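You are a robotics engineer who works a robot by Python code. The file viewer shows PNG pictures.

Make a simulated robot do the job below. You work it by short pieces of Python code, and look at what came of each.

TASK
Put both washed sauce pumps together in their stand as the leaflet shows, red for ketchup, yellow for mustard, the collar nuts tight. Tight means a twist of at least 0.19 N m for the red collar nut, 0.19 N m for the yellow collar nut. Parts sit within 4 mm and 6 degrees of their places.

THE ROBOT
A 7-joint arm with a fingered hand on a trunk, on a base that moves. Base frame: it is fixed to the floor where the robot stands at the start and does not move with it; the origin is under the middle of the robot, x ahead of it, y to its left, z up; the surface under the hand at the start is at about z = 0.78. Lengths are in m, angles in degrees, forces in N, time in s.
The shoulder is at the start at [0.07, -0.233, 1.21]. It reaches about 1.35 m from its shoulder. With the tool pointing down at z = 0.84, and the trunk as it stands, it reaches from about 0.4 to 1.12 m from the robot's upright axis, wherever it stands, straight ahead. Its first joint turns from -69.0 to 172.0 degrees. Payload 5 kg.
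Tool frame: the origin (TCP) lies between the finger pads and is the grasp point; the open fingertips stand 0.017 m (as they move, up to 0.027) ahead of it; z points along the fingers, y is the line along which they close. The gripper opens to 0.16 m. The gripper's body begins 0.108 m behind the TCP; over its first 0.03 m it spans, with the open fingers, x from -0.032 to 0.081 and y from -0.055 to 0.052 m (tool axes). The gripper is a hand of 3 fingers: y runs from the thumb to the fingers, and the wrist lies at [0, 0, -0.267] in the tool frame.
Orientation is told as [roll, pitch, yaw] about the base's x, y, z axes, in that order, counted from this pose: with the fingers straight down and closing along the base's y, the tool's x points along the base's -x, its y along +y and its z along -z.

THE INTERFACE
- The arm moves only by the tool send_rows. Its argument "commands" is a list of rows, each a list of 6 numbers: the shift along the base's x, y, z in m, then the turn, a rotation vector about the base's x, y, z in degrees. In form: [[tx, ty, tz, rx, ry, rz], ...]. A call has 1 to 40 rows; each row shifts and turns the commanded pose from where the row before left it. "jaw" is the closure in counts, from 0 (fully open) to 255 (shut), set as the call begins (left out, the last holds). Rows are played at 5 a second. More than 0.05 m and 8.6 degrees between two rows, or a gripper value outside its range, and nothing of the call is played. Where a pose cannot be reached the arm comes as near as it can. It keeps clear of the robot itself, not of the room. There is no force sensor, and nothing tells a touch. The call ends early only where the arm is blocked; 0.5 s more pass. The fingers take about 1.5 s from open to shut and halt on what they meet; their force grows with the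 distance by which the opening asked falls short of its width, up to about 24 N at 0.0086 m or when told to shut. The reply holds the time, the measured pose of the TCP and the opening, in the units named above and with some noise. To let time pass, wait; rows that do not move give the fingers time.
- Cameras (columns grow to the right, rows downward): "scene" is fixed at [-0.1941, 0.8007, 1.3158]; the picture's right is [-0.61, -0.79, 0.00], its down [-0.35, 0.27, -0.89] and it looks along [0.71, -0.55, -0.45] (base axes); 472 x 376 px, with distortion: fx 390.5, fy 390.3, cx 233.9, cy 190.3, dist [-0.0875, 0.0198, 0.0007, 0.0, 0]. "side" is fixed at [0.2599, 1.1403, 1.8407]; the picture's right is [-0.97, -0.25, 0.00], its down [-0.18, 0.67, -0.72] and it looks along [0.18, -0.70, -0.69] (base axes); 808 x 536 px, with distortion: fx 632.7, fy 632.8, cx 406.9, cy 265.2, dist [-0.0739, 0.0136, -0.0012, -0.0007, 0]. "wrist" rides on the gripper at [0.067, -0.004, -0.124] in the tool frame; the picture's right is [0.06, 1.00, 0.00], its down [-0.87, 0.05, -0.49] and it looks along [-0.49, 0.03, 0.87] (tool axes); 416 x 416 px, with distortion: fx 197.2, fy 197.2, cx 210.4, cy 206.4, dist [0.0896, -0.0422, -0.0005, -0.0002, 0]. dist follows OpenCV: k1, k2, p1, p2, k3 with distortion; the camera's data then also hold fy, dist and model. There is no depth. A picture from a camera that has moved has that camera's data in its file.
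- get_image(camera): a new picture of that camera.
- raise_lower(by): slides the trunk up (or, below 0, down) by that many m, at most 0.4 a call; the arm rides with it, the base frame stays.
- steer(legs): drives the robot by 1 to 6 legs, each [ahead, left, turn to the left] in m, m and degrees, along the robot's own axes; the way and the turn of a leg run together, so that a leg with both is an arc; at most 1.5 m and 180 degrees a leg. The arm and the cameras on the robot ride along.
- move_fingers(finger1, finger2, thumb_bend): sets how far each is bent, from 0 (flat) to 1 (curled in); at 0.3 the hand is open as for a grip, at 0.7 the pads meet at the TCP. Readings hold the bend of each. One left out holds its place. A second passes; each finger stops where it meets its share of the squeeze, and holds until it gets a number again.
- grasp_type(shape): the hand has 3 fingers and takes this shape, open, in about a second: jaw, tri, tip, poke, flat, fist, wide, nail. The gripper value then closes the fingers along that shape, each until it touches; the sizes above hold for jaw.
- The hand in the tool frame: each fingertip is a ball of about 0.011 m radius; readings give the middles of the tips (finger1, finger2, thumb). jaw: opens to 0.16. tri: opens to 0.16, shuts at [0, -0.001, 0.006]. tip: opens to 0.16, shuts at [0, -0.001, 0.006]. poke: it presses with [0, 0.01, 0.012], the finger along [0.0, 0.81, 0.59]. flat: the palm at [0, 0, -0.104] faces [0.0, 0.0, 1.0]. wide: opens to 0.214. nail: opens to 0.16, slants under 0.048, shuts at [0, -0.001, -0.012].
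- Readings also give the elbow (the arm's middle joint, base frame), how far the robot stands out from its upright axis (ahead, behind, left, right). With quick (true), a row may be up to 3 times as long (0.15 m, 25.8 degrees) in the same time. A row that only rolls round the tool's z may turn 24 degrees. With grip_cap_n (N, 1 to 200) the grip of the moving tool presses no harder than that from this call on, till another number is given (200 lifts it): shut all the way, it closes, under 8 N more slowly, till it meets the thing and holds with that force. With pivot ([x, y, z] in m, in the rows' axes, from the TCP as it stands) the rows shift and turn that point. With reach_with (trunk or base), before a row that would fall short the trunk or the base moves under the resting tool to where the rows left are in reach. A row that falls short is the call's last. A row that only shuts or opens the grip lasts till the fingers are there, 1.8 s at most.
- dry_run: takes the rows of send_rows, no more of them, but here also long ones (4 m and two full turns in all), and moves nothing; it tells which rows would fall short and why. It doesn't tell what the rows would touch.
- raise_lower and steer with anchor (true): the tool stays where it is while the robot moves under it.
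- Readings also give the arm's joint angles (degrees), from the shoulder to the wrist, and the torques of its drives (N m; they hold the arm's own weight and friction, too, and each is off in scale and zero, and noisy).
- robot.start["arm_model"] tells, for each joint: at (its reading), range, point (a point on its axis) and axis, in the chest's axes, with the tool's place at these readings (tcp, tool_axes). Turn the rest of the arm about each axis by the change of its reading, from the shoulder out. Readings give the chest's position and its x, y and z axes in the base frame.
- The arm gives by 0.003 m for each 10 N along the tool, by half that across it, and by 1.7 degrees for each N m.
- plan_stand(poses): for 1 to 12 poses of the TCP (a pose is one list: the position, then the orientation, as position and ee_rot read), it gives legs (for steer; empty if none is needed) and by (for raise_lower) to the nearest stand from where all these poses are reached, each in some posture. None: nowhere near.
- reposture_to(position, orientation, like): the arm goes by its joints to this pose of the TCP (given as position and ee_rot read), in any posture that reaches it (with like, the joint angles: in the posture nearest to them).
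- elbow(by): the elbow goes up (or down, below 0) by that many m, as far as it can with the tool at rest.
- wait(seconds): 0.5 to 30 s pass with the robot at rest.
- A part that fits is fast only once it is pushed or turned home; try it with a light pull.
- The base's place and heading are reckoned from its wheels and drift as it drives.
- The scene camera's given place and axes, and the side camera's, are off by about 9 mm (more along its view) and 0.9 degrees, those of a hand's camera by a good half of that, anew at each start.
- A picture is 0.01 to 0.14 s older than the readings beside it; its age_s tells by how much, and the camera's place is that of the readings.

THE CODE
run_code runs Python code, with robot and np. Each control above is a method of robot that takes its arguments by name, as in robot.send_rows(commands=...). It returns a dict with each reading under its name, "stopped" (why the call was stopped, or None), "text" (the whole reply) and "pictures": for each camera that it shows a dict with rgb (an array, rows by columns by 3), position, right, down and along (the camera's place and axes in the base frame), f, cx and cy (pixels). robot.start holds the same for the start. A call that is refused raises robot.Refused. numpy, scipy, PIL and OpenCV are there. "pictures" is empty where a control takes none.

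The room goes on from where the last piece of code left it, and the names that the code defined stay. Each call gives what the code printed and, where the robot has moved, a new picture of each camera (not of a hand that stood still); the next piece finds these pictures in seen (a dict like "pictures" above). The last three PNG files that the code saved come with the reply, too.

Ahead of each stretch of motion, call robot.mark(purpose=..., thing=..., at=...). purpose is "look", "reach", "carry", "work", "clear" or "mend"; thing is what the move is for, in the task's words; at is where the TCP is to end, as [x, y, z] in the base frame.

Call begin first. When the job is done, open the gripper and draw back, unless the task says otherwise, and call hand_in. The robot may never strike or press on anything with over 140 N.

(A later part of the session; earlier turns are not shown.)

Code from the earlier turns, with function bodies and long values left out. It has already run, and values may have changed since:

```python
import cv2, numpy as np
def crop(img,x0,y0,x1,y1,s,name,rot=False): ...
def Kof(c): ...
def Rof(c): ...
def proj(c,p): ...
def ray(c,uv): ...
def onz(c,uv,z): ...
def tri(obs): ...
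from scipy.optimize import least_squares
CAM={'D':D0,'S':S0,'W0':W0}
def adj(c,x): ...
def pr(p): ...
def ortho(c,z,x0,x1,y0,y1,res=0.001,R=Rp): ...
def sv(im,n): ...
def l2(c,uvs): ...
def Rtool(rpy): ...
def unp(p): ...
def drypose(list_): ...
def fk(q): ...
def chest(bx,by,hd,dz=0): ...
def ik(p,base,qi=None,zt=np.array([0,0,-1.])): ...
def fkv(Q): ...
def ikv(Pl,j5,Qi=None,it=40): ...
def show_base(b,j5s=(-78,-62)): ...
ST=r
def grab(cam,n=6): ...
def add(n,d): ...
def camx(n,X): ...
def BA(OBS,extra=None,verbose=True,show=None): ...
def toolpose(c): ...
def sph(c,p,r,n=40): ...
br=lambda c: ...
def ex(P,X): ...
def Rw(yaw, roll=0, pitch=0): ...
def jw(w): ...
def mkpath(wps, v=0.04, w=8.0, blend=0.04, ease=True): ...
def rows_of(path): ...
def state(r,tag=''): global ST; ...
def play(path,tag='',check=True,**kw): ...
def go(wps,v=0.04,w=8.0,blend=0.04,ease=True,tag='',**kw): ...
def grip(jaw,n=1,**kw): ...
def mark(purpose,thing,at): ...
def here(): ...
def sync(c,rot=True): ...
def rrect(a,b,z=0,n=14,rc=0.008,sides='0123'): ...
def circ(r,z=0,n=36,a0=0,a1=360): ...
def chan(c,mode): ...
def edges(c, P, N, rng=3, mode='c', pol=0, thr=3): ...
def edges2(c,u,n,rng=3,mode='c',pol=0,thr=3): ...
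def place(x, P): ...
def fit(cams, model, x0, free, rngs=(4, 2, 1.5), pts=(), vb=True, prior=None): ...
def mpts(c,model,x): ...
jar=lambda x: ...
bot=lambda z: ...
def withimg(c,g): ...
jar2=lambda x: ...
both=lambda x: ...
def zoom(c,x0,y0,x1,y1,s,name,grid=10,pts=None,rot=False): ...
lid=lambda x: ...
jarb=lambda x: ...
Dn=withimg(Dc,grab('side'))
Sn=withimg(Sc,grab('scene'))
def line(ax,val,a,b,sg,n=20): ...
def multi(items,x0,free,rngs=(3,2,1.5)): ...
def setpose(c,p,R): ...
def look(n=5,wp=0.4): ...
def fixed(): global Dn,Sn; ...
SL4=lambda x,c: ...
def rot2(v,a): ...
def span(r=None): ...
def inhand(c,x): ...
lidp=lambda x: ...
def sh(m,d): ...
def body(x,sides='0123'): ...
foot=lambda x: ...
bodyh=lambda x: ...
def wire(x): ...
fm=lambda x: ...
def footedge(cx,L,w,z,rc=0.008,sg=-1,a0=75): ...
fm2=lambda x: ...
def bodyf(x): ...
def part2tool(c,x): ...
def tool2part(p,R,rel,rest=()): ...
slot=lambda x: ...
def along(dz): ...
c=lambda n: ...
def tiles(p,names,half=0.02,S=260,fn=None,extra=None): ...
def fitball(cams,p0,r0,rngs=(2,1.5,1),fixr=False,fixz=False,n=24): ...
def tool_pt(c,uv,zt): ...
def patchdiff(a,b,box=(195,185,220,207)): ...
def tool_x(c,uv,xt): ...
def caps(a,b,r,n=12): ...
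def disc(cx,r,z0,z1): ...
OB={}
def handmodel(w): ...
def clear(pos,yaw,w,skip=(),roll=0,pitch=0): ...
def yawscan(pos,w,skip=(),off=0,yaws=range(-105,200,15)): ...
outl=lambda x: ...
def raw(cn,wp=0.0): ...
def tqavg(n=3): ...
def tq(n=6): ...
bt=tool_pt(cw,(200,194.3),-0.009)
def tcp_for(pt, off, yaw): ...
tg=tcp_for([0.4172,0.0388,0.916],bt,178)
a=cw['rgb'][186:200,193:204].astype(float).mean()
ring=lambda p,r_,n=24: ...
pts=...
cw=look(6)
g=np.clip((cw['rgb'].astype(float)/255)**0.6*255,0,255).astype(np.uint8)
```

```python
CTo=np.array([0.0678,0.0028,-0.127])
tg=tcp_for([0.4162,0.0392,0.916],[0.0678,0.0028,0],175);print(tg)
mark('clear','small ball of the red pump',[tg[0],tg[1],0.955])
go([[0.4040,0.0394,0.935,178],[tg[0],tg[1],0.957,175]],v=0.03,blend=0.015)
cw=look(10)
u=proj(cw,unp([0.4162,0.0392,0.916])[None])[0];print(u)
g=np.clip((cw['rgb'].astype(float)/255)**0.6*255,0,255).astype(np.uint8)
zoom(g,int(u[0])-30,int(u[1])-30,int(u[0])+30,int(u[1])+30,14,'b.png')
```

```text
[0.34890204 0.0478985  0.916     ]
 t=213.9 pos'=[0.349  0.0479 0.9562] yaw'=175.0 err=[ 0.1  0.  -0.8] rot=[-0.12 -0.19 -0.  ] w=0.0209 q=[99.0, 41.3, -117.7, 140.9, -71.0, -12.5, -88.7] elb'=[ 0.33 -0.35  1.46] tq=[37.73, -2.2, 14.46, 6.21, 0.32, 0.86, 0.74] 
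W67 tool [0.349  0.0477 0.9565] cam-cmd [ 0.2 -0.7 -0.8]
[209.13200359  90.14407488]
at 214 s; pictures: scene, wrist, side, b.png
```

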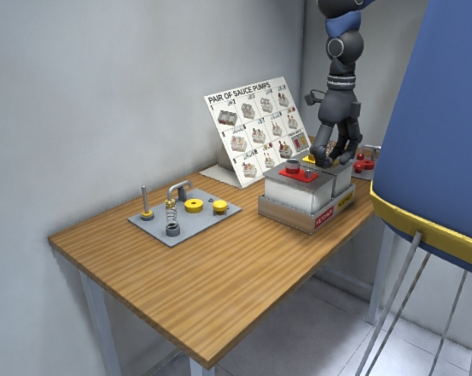

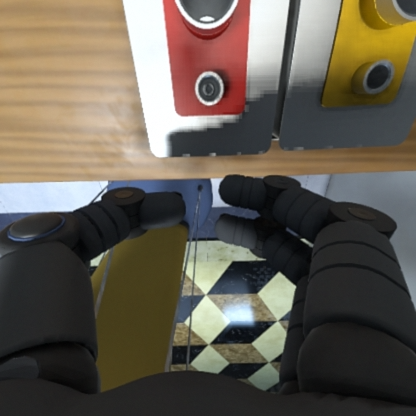

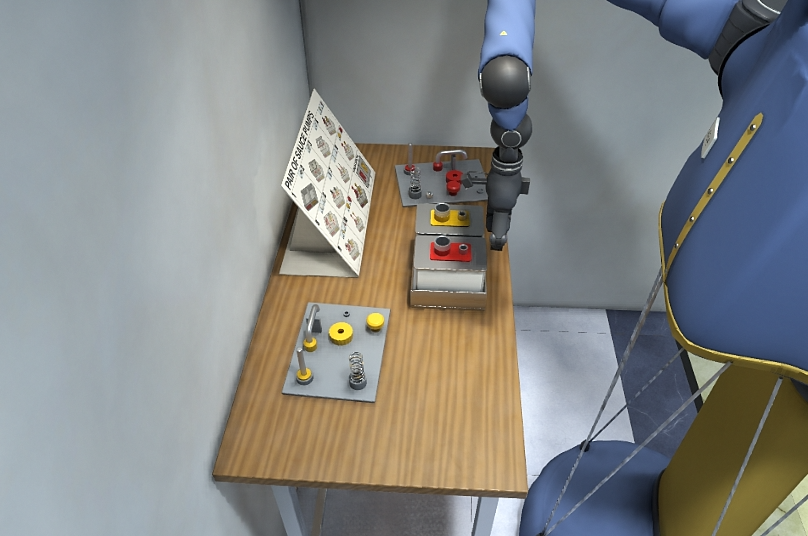

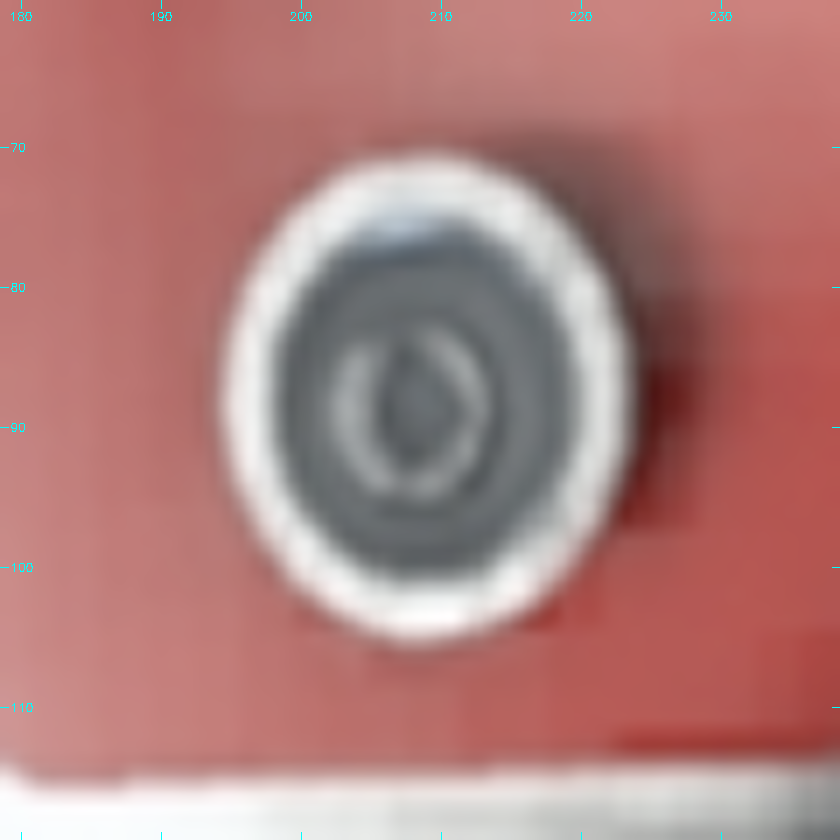

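```python
print(OB.keys())
mark('reach','large ball of the red pump',[0.4986,-0.296,0.8078])
r=robot.grasp_type(shape='tip');state(r)
go([[0.40,-0.10,0.985,172],[0.4986,-0.27,0.975,165],[0.4986,-0.296,0.865,165]],v=0.045,blend=0.05,jaw=jw(0.034),grip_cap_n=20)
cw=look(8)
xb=fitball([cw],unp([0.4986,-0.296,0.7995]),0.0095,fixr=True,fixz=True)
u=proj(cw,xb[:3][None])[0]
zoom(cw,int(u[0])-90,int(u[1])-90,int(u[0])+90,int(u[1])+90,6,'b.png',pts=sph(cw,xb[:3],0.0095,24))
```

```text
dict_keys(['ynut', 'yknob', 'yspout', 'ypost', 'yspring', 'yrod', 'rnut', 'rknob', 'rspout', 'rpost', 'rspring', 'rrod'])
 t=214.8 pos'=[0.349  0.048  0.9562] yaw'=175.0 err=[ 0.1  0.1 -0.8] rot=[-0.11 -0.09 -0.  ] w=0.1501 q=[99.0, 41.3, -117.7, 140.8, -71.1, -12.4, -88.7] elb'=[ 0.33 -0.35  1.46] tq=[37.5, -2.6, 14.01, 6.71, 0.37, 0.88, 0.81] 
 t=217.8 pos'=[ 0.4989 -0.2978  0.8639] yaw'=165.0 err=[ 0.3 -1.8 -1.1] rot=[0.15 0.17 0.1 ] w=0.0341 q=[96.2, 62.8, -122.0, 103.4, -63.5, -3.4, -135.5] elb'=[ 0.16 -0.46  1.42] tq=[35.97, -2.9, 18.04, 3.52, 0.48, 0.86, 0.76] 
W68 tool [ 0.4985 -0.2968  0.8646] cam-cmd [-0.6 -0.9 -0.1]
ball [ 0.4994 -0.2987  0.7995] 0.0095 med 0.22 19
at 218 s; pictures: scene, wrist, side, b.png
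```

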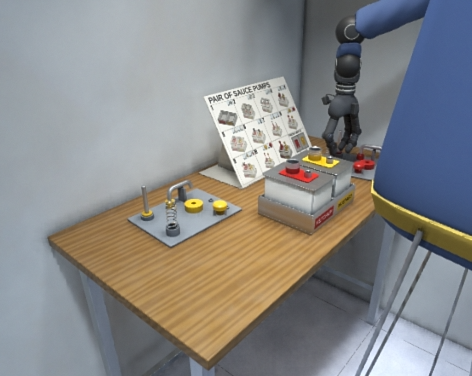

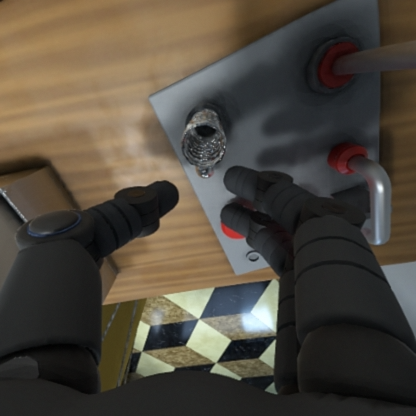

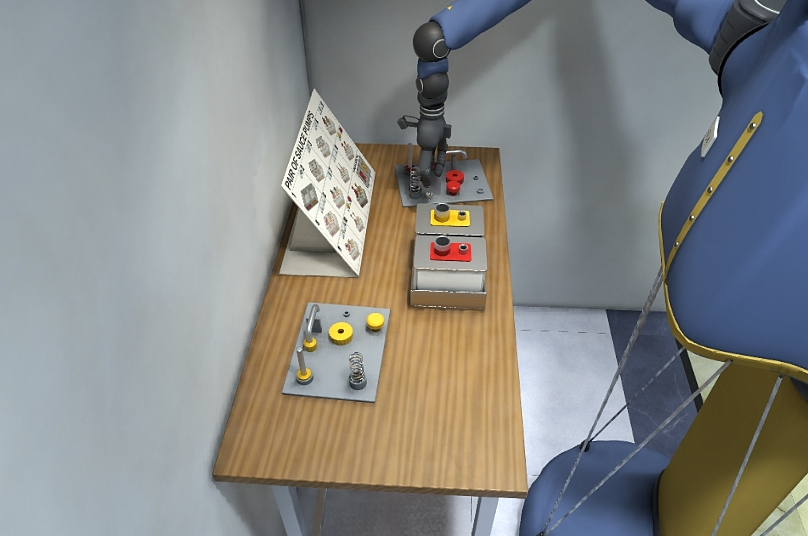

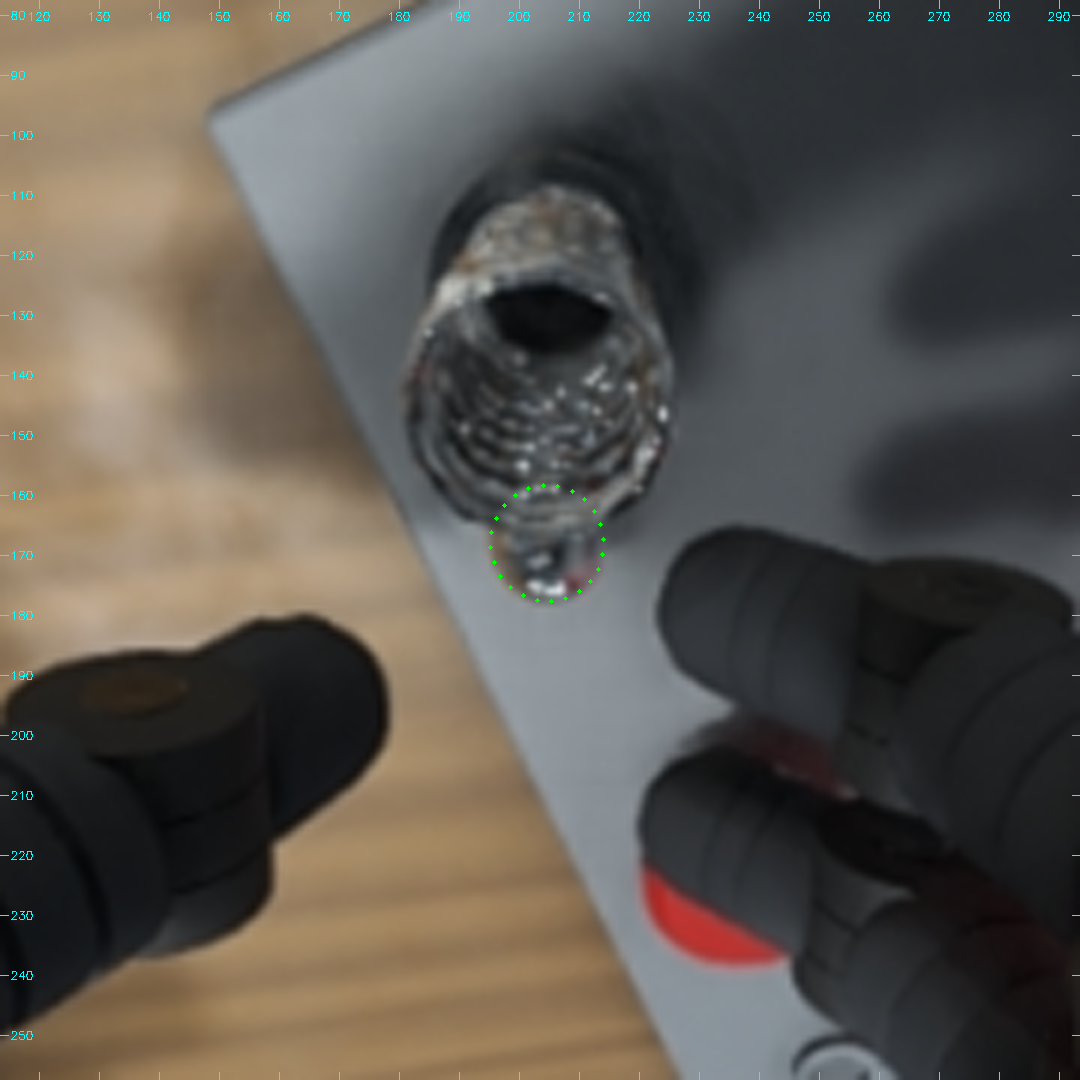

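```python
print([pr(onz(cw,(203,144),z)) for z in (0.86,0.87,0.88)],pr(onz(cw,(206,123),0.808)))
print(OB['rspring'][0],OB['rspring'][-1])
print(clear(np.array([0.4992,-0.2982,0.8078]),165,0.034))
go([[0.4992,-0.2978,0.8095,165]],v=0.022)
cw=look(8)
xb=fitball([cw],unp([0.4994,-0.2987,0.7995]),0.0095,fixr=True,fixz=True)
p,R=cw['tool'];print('ball in tool',(R.T@(xb[:3]-p)*1000).round(1),ST['fingertips'])
zoom(cw,130,110,290,260,6,'b.png',pts=sph(cw,xb[:3],0.0095,24))
```

```text
[array([[ 0.5355, -0.3069,  0.86  ]]), array([[ 0.5376, -0.3077,  0.87  ]]), array([[ 0.5397, -0.3085,  0.88  ]])] [[ 0.5407 -0.3092  0.808 ]]
(array([ 0.5517, -0.323 ,  0.794 ]), 0.004) (array([ 0.54593081, -0.32469959,  0.8571    ]), 0.004)
(0.009, 'rspring')
 t=219.3 pos'=[ 0.4997 -0.2983  0.8082] yaw'=165.0 err=[ 0.5 -0.5 -1.3] rot=[0.22 0.05 0.1 ] w=0.0345 q=[92.2, 60.8, -124.0, 100.2, -58.2, -4.6, -136.7] elb'=[ 0.17 -0.45  1.4 ] tq=[36.57, -1.03, 17.33, 3.75, 0.53, 1.0, 0.74] 
W69 tool [ 0.4987 -0.298   0.8086] cam-cmd [-2.3 -0.2 -1.6]
ball [ 0.5012 -0.2995  0.7995] 0.0095 med 0.32 18
ball in tool [2.8 0.8 9.1] [[0.0152, 0.0263, 0.0063], [-0.0155, 0.0268, 0.0064], [0.0002, -0.0294, 0.0055]]
at 219 s; pictures: scene, wrist, side, b.png
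```

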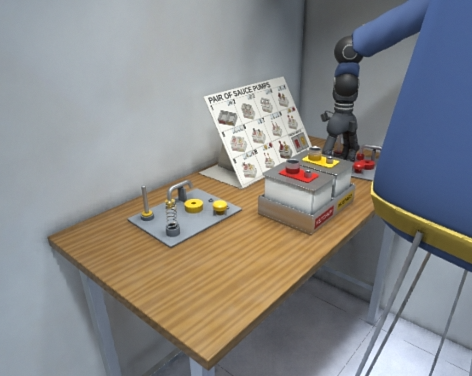

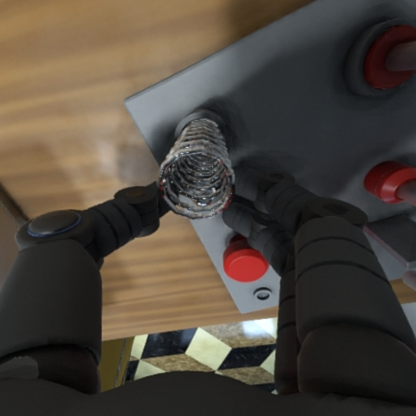

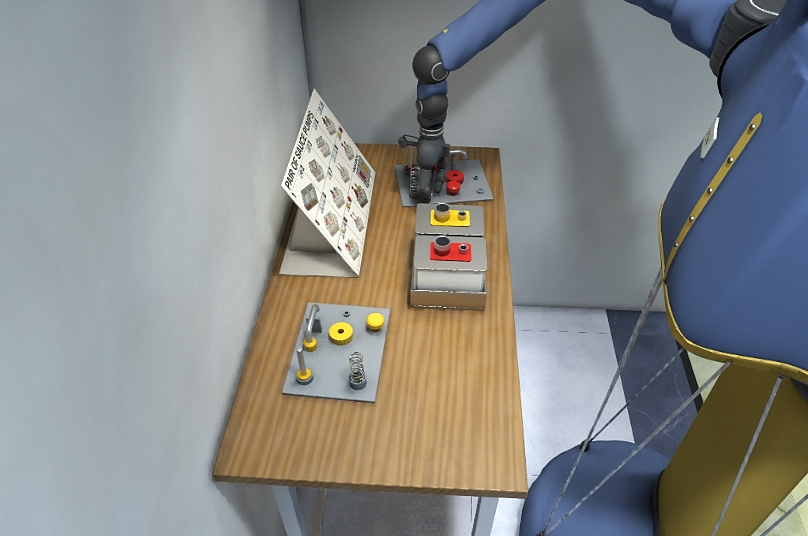

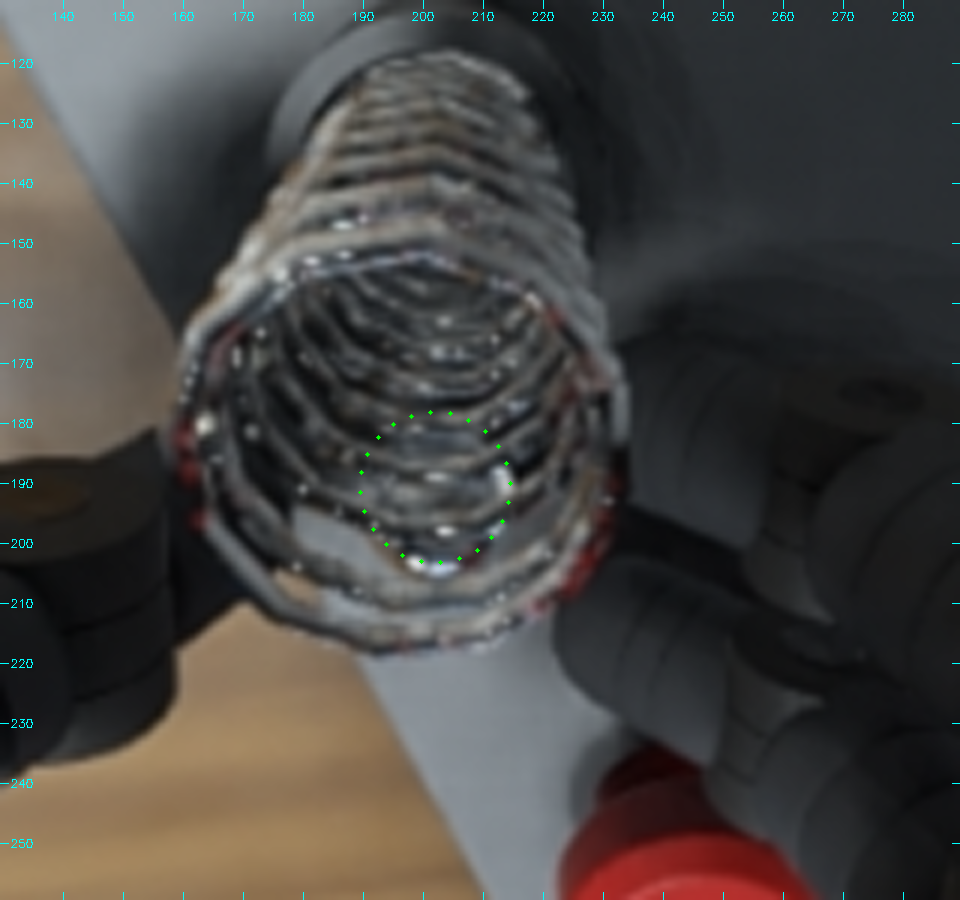

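```python
go([[0.5000,-0.2982,0.8087,165]],v=0.01)
grip(255,n=7,grip_cap_n=6);print(span())
s0=span()
if s0>0.026:
    mark('carry','large ball of the red pump',[0.462,0.039,0.957])
    go([[0.4998,-0.2982,0.83,165]],v=0.01);print(ST['fingertips'],span())
cw=look(6)
zoom(cw,130,110,290,260,6,'b.png')
```

```text
t=219.7 pos'=[ 0.4999 -0.2992  0.8072] yaw'=165.0 err=[-0.1 -1.  -1.5] rot=[0.22 0.05 0.1 ] w=0.0345 q=[92.1, 60.8, -124.0, 100.2, -58.1, -4.6, -136.7] elb'=[ 0.17 -0.45  1.4 ] tq=[36.65, -0.73, 17.01, 4.0, 0.58, 0.94, 0.75] 
grip t=222.5 pos'=[ 0.4999 -0.2992  0.8073] yaw'=165.0 err=[-0.1 -1.  -1.4] rot=[0.22 0.05 0.1 ] w=0.0082 q=[92.1, 60.8, -124.0, 100.2, -58.1, -4.6, -136.7] elb'=[ 0.17 -0.45  1.4 ] tq=[36.86, -1.06, 17.08, 4.2, 0.42, 0.89, 0.77] 
   tips [[0.0153, 0.0119, 0.0056], [-0.0157, 0.0123, 0.0066], [0.0001, -0.0174, 0.0051]] [0.69, 0.69, 0.67]
0.0295
 t=223.8 pos'=[ 0.499  -0.2975  0.8289] yaw'=165.0 err=[-0.8  0.7 -1.1] rot=[ 0.19 -0.05  0.  ] w=0.0082 q=[93.8, 61.7, -123.2, 101.5, -60.2, -4.2, -136.3] elb'=[ 0.17 -0.46  1.41] tq=[36.56, -1.79, 17.76, 4.11, 0.36, 0.88, 0.82] 
[[0.0153, 0.0119, 0.0056], [-0.0157, 0.0123, 0.0066], [0.0001, -0.0174, 0.0051]] 0.0295
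W70 tool [ 0.4991 -0.2972  0.8298] cam-cmd [-1.4  2.6  0.3]
at 224 s; pictures: scene, wrist, side, b.png
```

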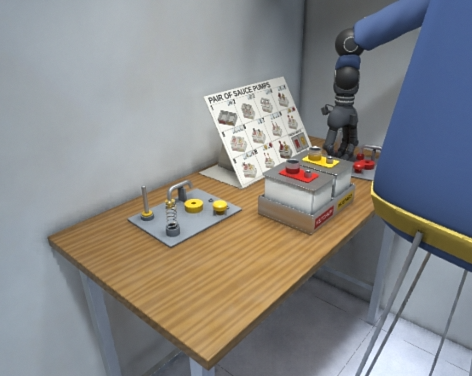

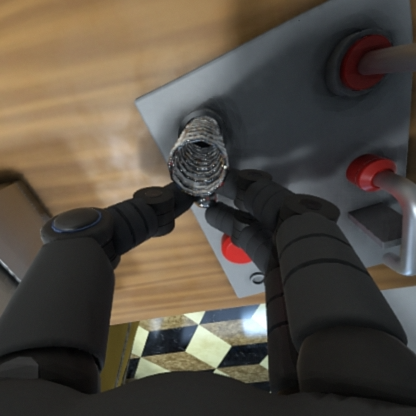

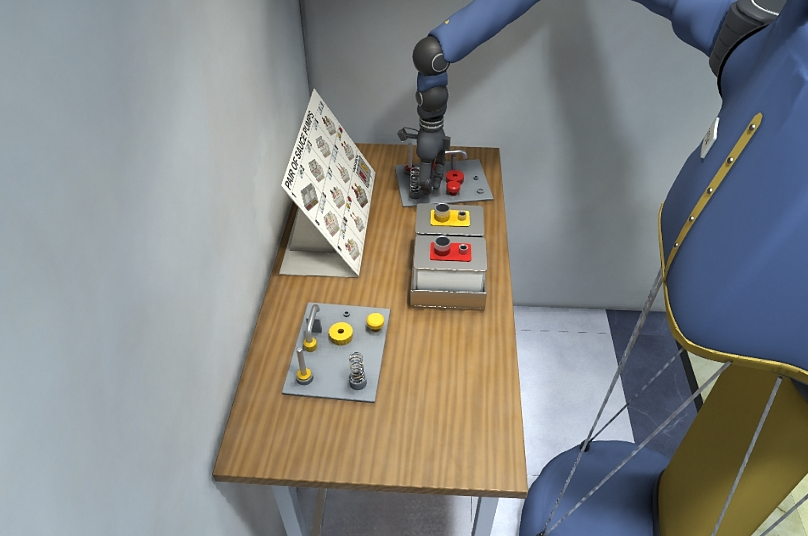

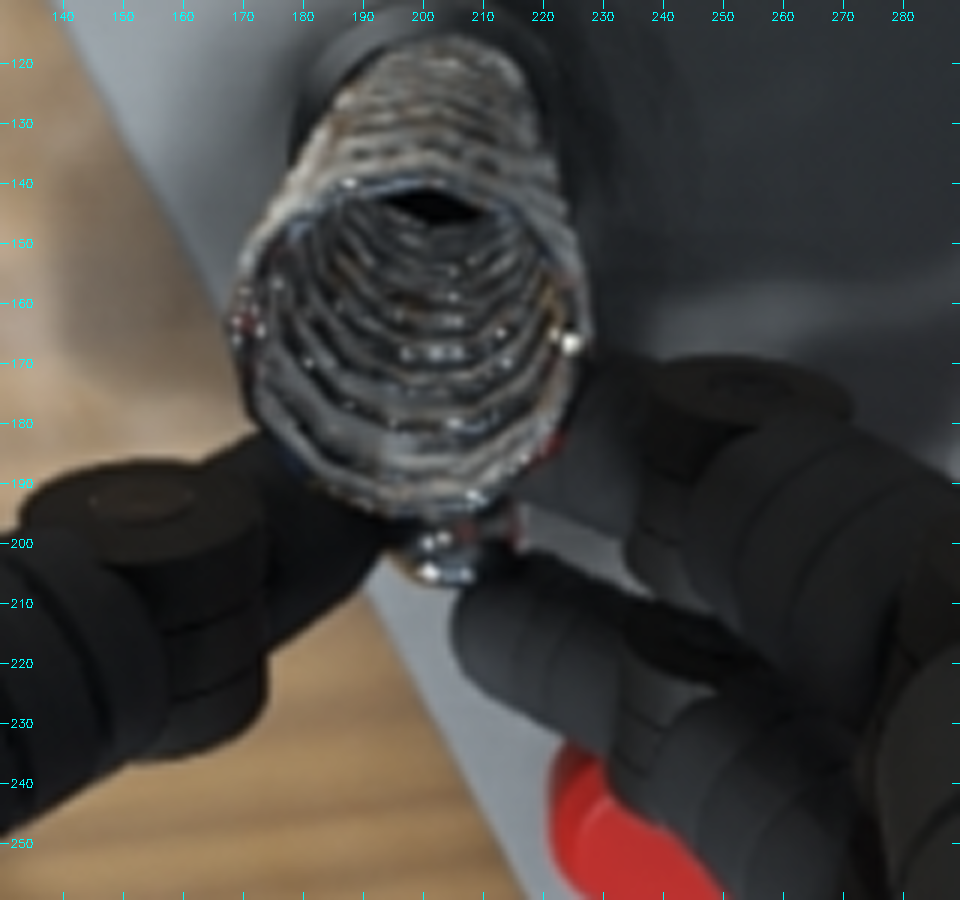

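```python
tg=tcp_for([0.4618,0.0396,0.957],[0,0.0025,0],165);print(tg)
go([[0.4975,-0.2975,0.90,165],[0.485,-0.22,0.985,165],[tg[0],-0.01,0.985,165],[tg[0],tg[1],0.958,165]],v=0.04,blend=0.04);print(ST['fingertips'],span())
cw=look(8)
pts=np.vstack([proj(cw,ring([0.4162,0.0393,0.916],0.0098)),proj(cw,ring([0.4618,0.0396,0.9335],0.018,36)),proj(cw,ring([0.4618,0.0396,0.9335],0.0153,36))])
zoom(cw,130,110,290,260,6,'b.png',pts=pts)
```

```text
[0.46244705 0.04201481 0.957     ]
 t=226.7 pos'=[0.4615 0.0431 0.9574] yaw'=165.0 err=[-1.   1.1 -0.6] rot=[ 0.12  0.07 -0.1 ] w=0.0083 q=[99.3, 39.6, -115.0, 127.3, -70.6, -5.8, -89.3] elb'=[ 0.34 -0.34  1.47] tq=[41.44, -1.62, 17.07, 4.9, 0.56, 0.82, 0.75] 
[[0.0153, 0.0119, 0.0056], [-0.0157, 0.0123, 0.0066], [0.0001, -0.0174, 0.0051]] 0.0295
W71 tool [0.4613 0.0431 0.9574] cam-cmd [-2.8  2.5 -1.5]
at 227 s; pictures: scene, wrist, side, b.png
```

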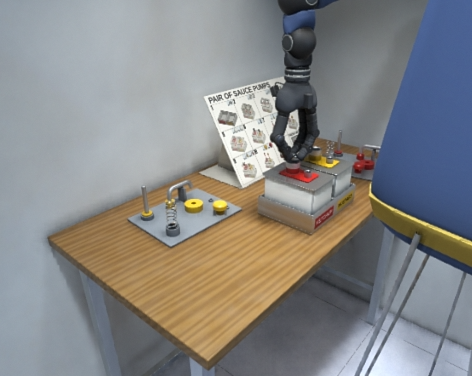

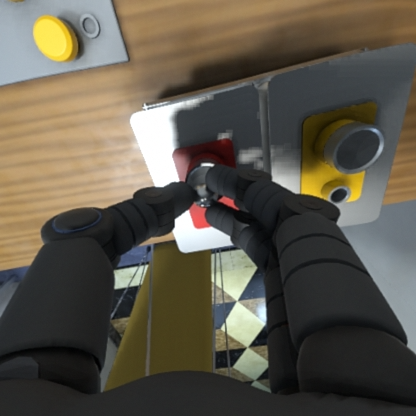

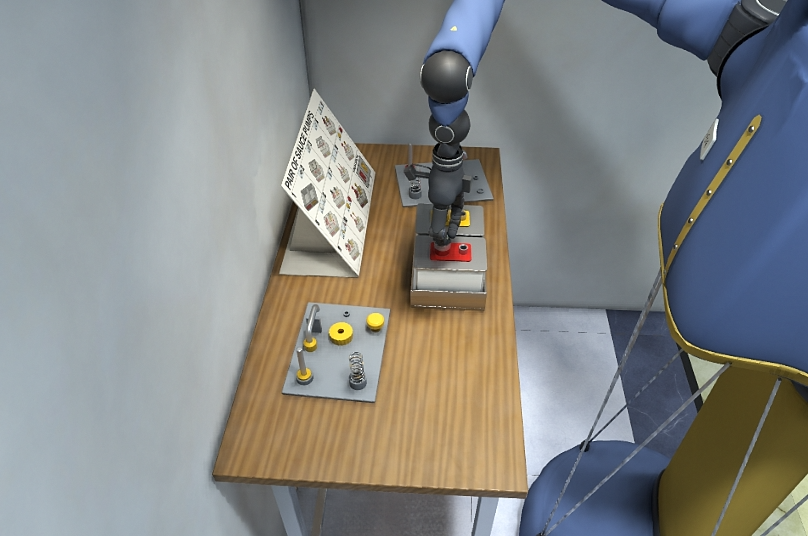

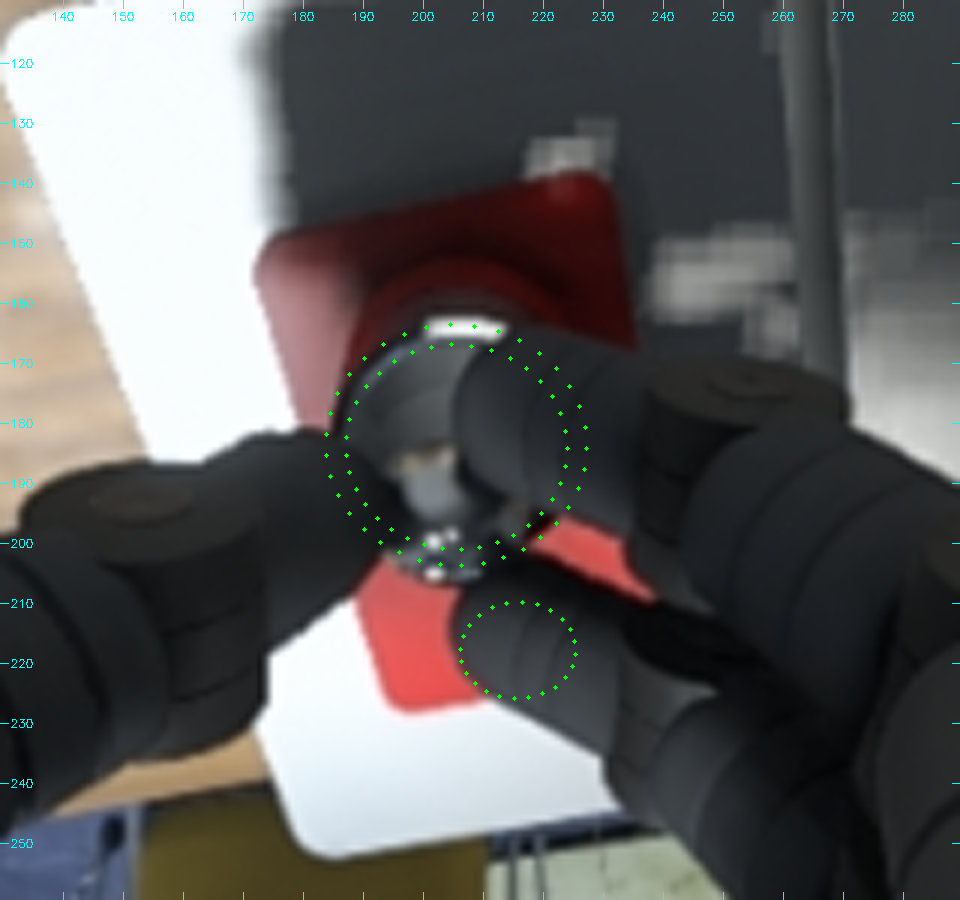

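```python
mark('clear','large ball of the red pump',[0.40,0.055,0.975])
grip(jw(0.030),n=2,grip_cap_n=10)
tg=tcp_for([0.4622,0.0396,0.975],[0.0678,0.0028,0],165);print(tg)
go([[tg[0],tg[1],0.975,165]],v=0.035,jaw=jw(0.046))
cw=look(10)
u=proj(cw,unp([0.4622,0.0396,0.9335])[None])[0];print(u)
g=np.clip((cw['rgb'].astype(float)/255)**0.7*255,0,255).astype(np.uint8)
zoom(g,int(u[0])-45,int(u[1])-45,int(u[0])+45,int(u[1])+45,10,'b.png',pts=proj(cw,ring([0.4622,0.0396,0.9335],0.018,36)))
```

```text
grip t=228.1 pos'=[0.4617 0.0433 0.9576] yaw'=165.0 err=[-0.7  1.3 -0.4] rot=[ 0.22  0.04 -0.  ] w=0.0298 q=[99.3, 39.7, -115.0, 127.3, -70.5, -5.7, -89.5] elb'=[ 0.34 -0.34  1.47] tq=[41.71, -2.05, 16.58, 4.65, 0.46, 0.93, 0.8] 
   tips [[0.0148, 0.0252, 0.0062], [-0.0151, 0.0258, 0.0052], [0.0006, -0.0271, 0.0046]] [0.63, 0.63, 0.63]
[0.39743492 0.05985252 0.975     ]
 t=229.3 pos'=[0.3975 0.0579 0.974 ] yaw'=165.0 err=[ 0. -2. -1.] rot=[ 0.19 -0.05  0.  ] w=0.0452 q=[100.1, 39.8, -114.7, 136.0, -71.8, -7.6, -81.1] elb'=[ 0.34 -0.34  1.48] tq=[39.15, -1.71, 15.33, 5.14, 0.56, 0.94, 0.8] 
W72 tool [0.3975 0.0594 0.9745] cam-cmd [ 0.1  0.4 -0.5]
[208.891858    90.16517009]
at 229 s; pictures: scene, wrist, side, b.png
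```

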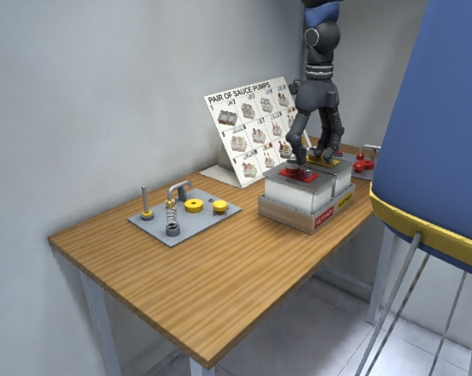

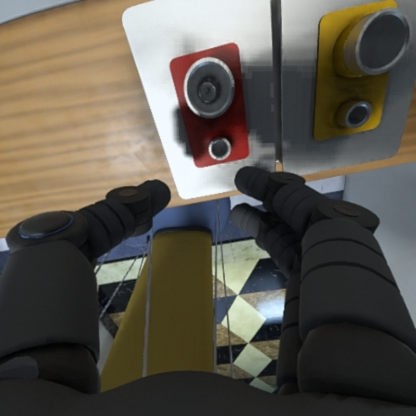

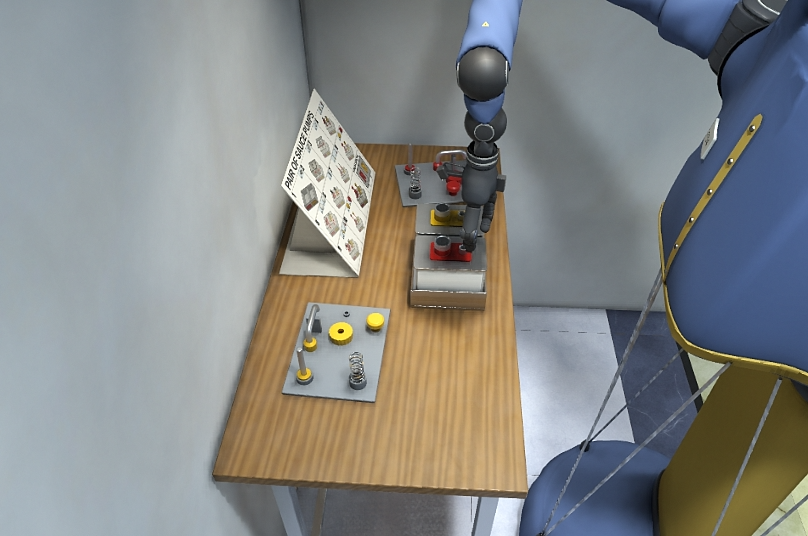

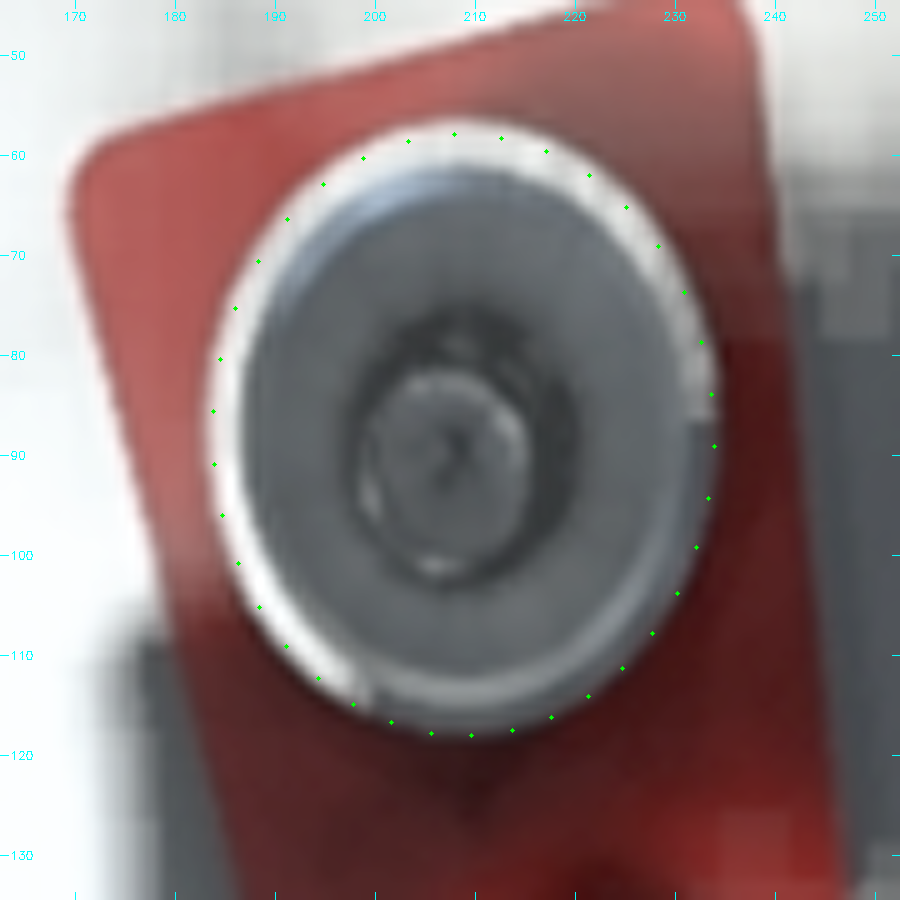

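```python
mark('reach','spring of the yellow pump',[0.621,0.319,0.868])
go([[0.52,0.22,0.975,165],[0.612,0.321,0.935,165]],v=0.045,blend=0.06,grip_cap_n=20)
cw=look(8);fixed()
zoom(cw,140,90,280,230,7,'b.png')
print([k for k in CAM if k[0] in 'DS'][-4:])
```

```text
t=231.7 pos'=[0.6109 0.3191 0.9374] yaw'=165.0 err=[-1.1 -1.9  2.4] rot=[0.08 0.29 0.  ] w=0.0453 q=[94.8, 7.7, -109.9, 98.8, -70.3, 1.8, -83.9] elb'=[ 0.5  -0.07  1.44] tq=[50.86, 1.85, 18.55, 2.81, 0.41, 1.02, 0.81] 
W73 tool [0.6117 0.3203 0.9361] cam-cmd [ 0.1 -0.4  1.3]
['D', 'S']
at 232 s; pictures: scene, wrist, side, b.png
```

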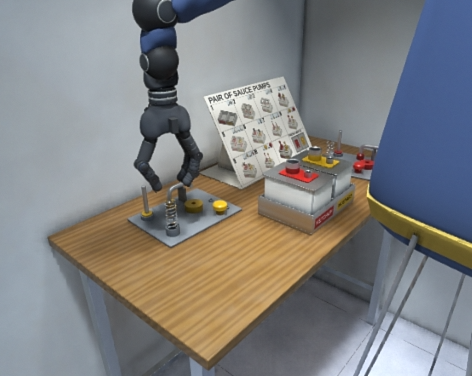

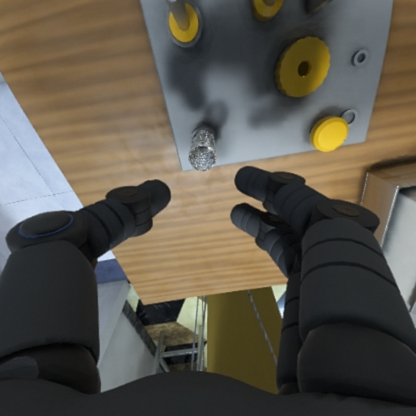

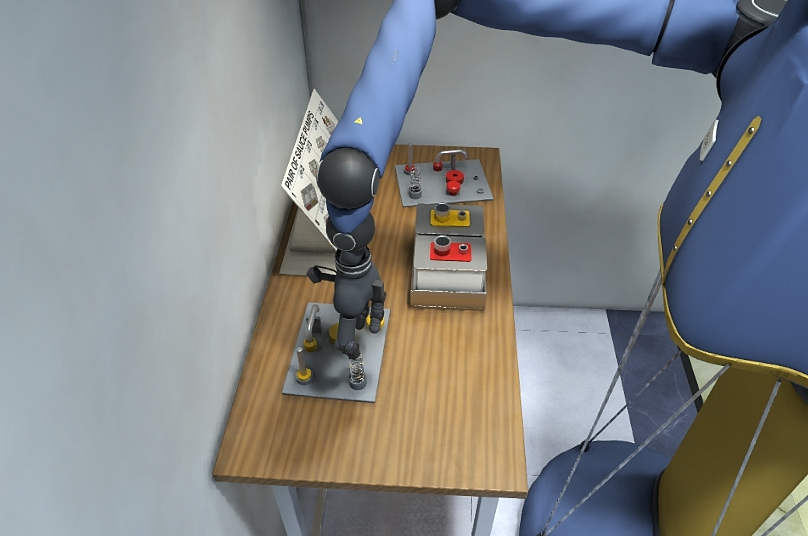

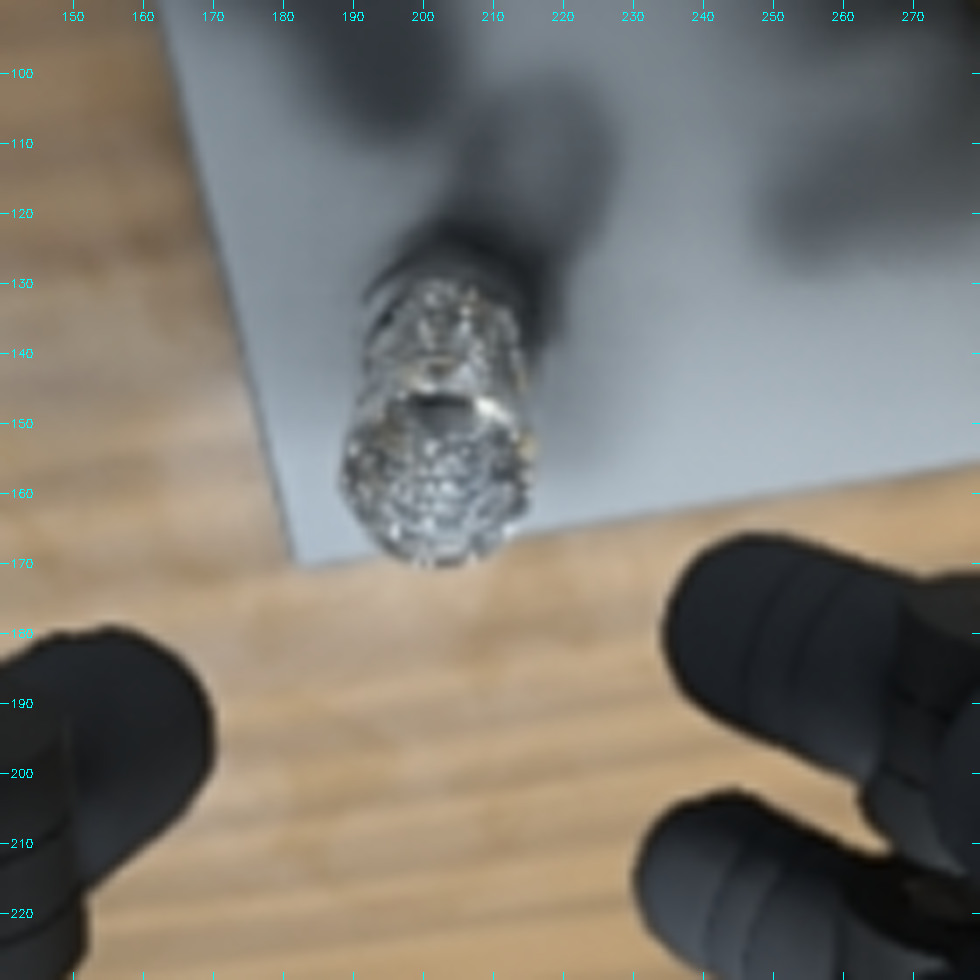

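```python
def bbox(cc,p,r_):
    u=proj(cc,ring(p,r_,72));return np.r_[u[:,0].min(),u[:,0].max(),u[:,1].min(),u[:,1].max()]
obs={'W68':[180.8,225.7,np.nan,166.5],'W69':[158.5,234.2,np.nan,218.7],'W70':[167.8,228.2,np.nan,196.2]}
f=lambda x:np.nan_to_num(np.concatenate([bbox(c(k),x[:3],x[3])-np.array(v) for k,v in obs.items()]))
s=least_squares(f,[0.538,-0.308,0.872,0.013],x_scale=0.001);print(s.x.round(4),s.fun.round(1));SPR=s.x.copy()
f=lambda x:np.nan_to_num(bbox(cw,[x[0],x[1],SPR[2]],SPR[3])-np.array([188,216.2,np.nan,171]))
s=least_squares(f,[0.62,0.32],x_scale=0.001);print(s.x.round(4),s.fun.round(1));SPY=np.r_[s.x,SPR[2:]]
ims=[]
for cc,nm in ((c('S'),'s'),(c('D'),'d')):
    cc=Sn if nm=='s' else Dn
    pts=np.vstack([proj(cc,ring(SPY[:3],SPY[3],12)),proj(cc,ring([0.6219,0.3206,0.808],0.016,12))]);u=pts.mean(0)
    zoom(cc,int(u[0])-30,int(u[1])-35,int(u[0])+30,int(u[1])+35,12,nm+'.png',pts=pts)
zoom(cw,170,110,240,180,13,'b.png',pts=np.vstack([proj(cw,ring(SPY[:3],SPY[3],24)),proj(cw,ring([0.6219,0.3206,0.808],0.016,24))]))
```

```text
[ 0.5369 -0.3078  0.8737  0.013 ] [ 0.  -0.3  0.   1.8 -1.8 -1.2  0.   0.3  2.3  1.8  0.  -1.7]
[0.6237 0.3183] [ 0.7 -0.7  0.  -0.1]
at 232 s; pictures: s.png, d.png, b.png
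```

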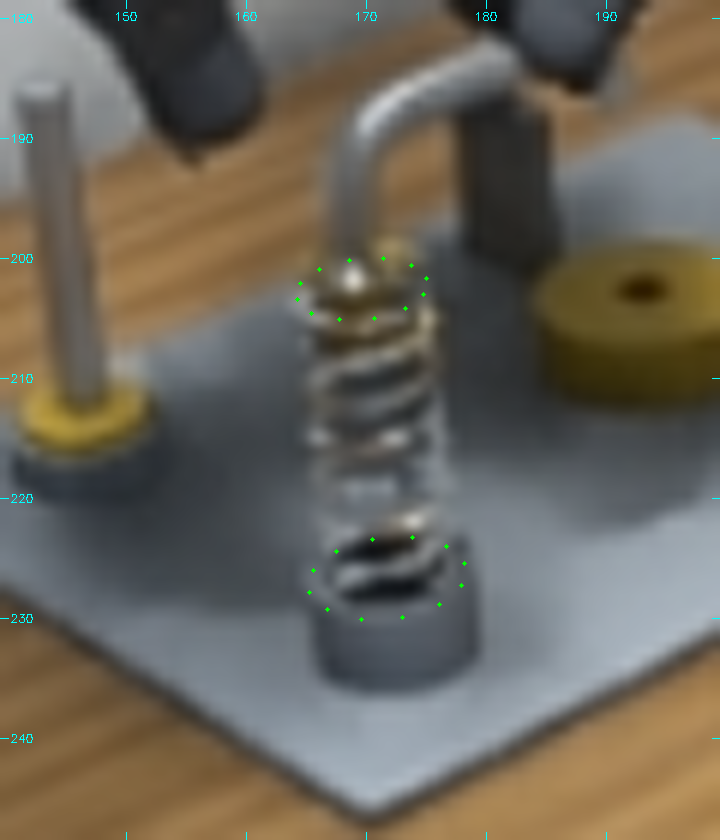

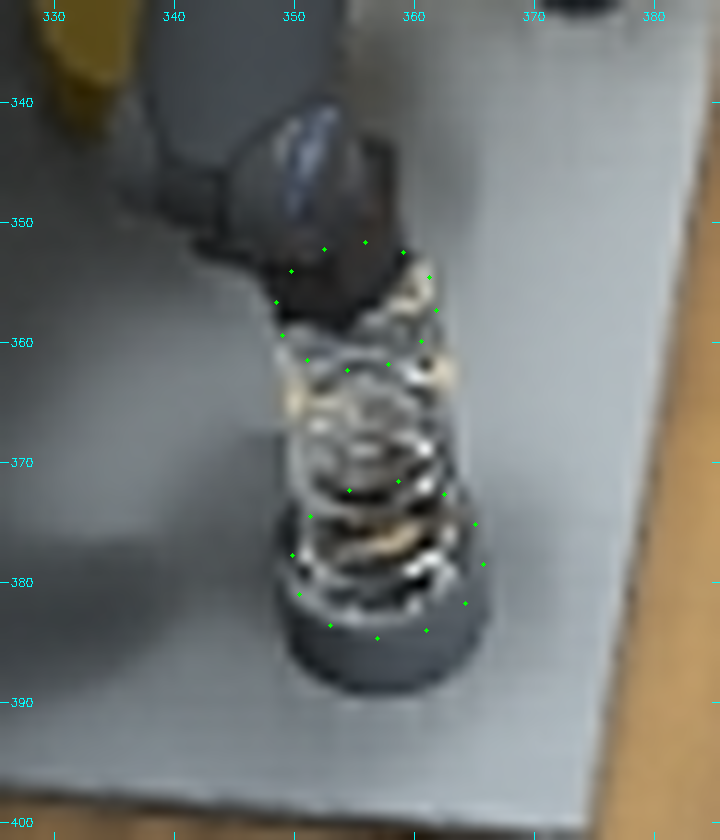

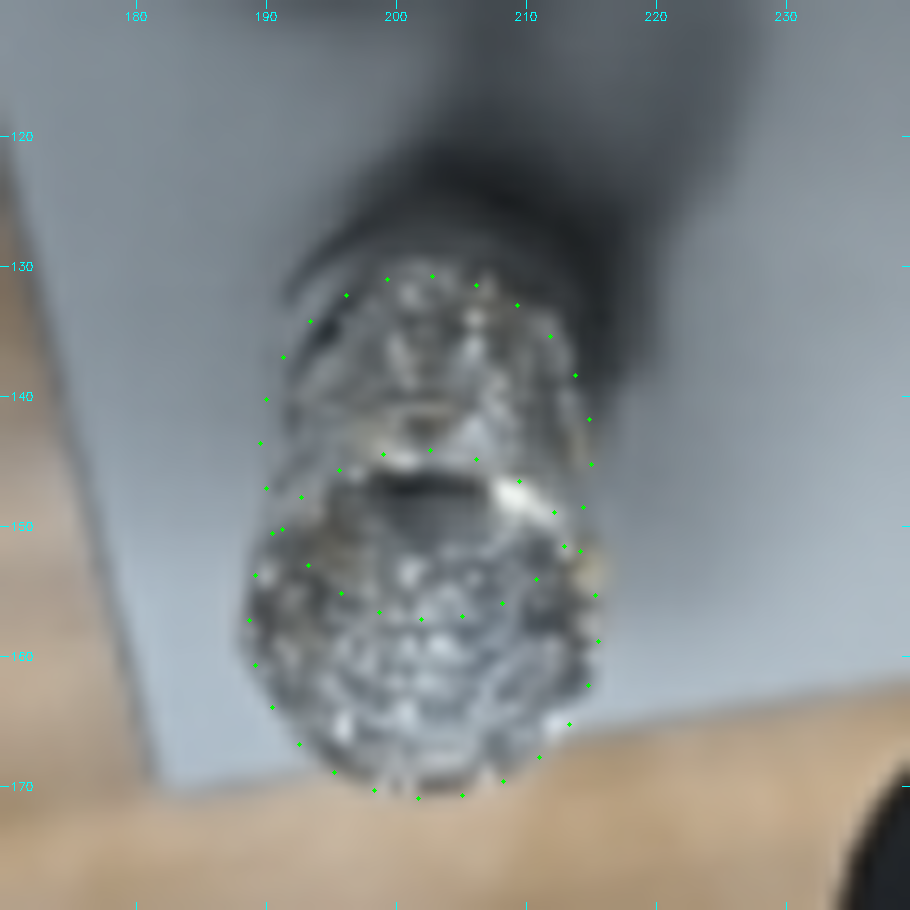

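```python
tg=tcp_for([0.6228,0.3190,0.866],[0,0.002,0],165);print(tg)
go([[tg[0],tg[1],0.895,165],[tg[0],tg[1],0.8655,165]],v=0.025,blend=0.015)
cw=look(8)
zoom(cw,140,120,280,250,7,'b.png',pts=np.vstack([proj(cw,ring([0.6228,0.3190,0.8737],0.013,24)),proj(cw,ring([0.6219,0.3206,0.808],0.016,24))]))
```

```text
[0.62331764 0.32093185 0.866     ]
 t=233.0 pos'=[0.6242 0.3221 0.8661] yaw'=165.0 err=[0.9 1.1 0.6] rot=[ 0.12  0.07 -0.  ] w=0.0453 q=[90.1, 6.2, -112.9, 93.6, -67.1, -1.5, -87.5] elb'=[ 0.51 -0.05  1.39] tq=[51.27, 0.68, 18.06, 3.85, 0.49, 0.93, 0.85] 
W74 tool [0.6236 0.3218 0.8653] cam-cmd [-0.1  1.8 -1.4]
at 233 s; pictures: scene, wrist, side, b.png
```

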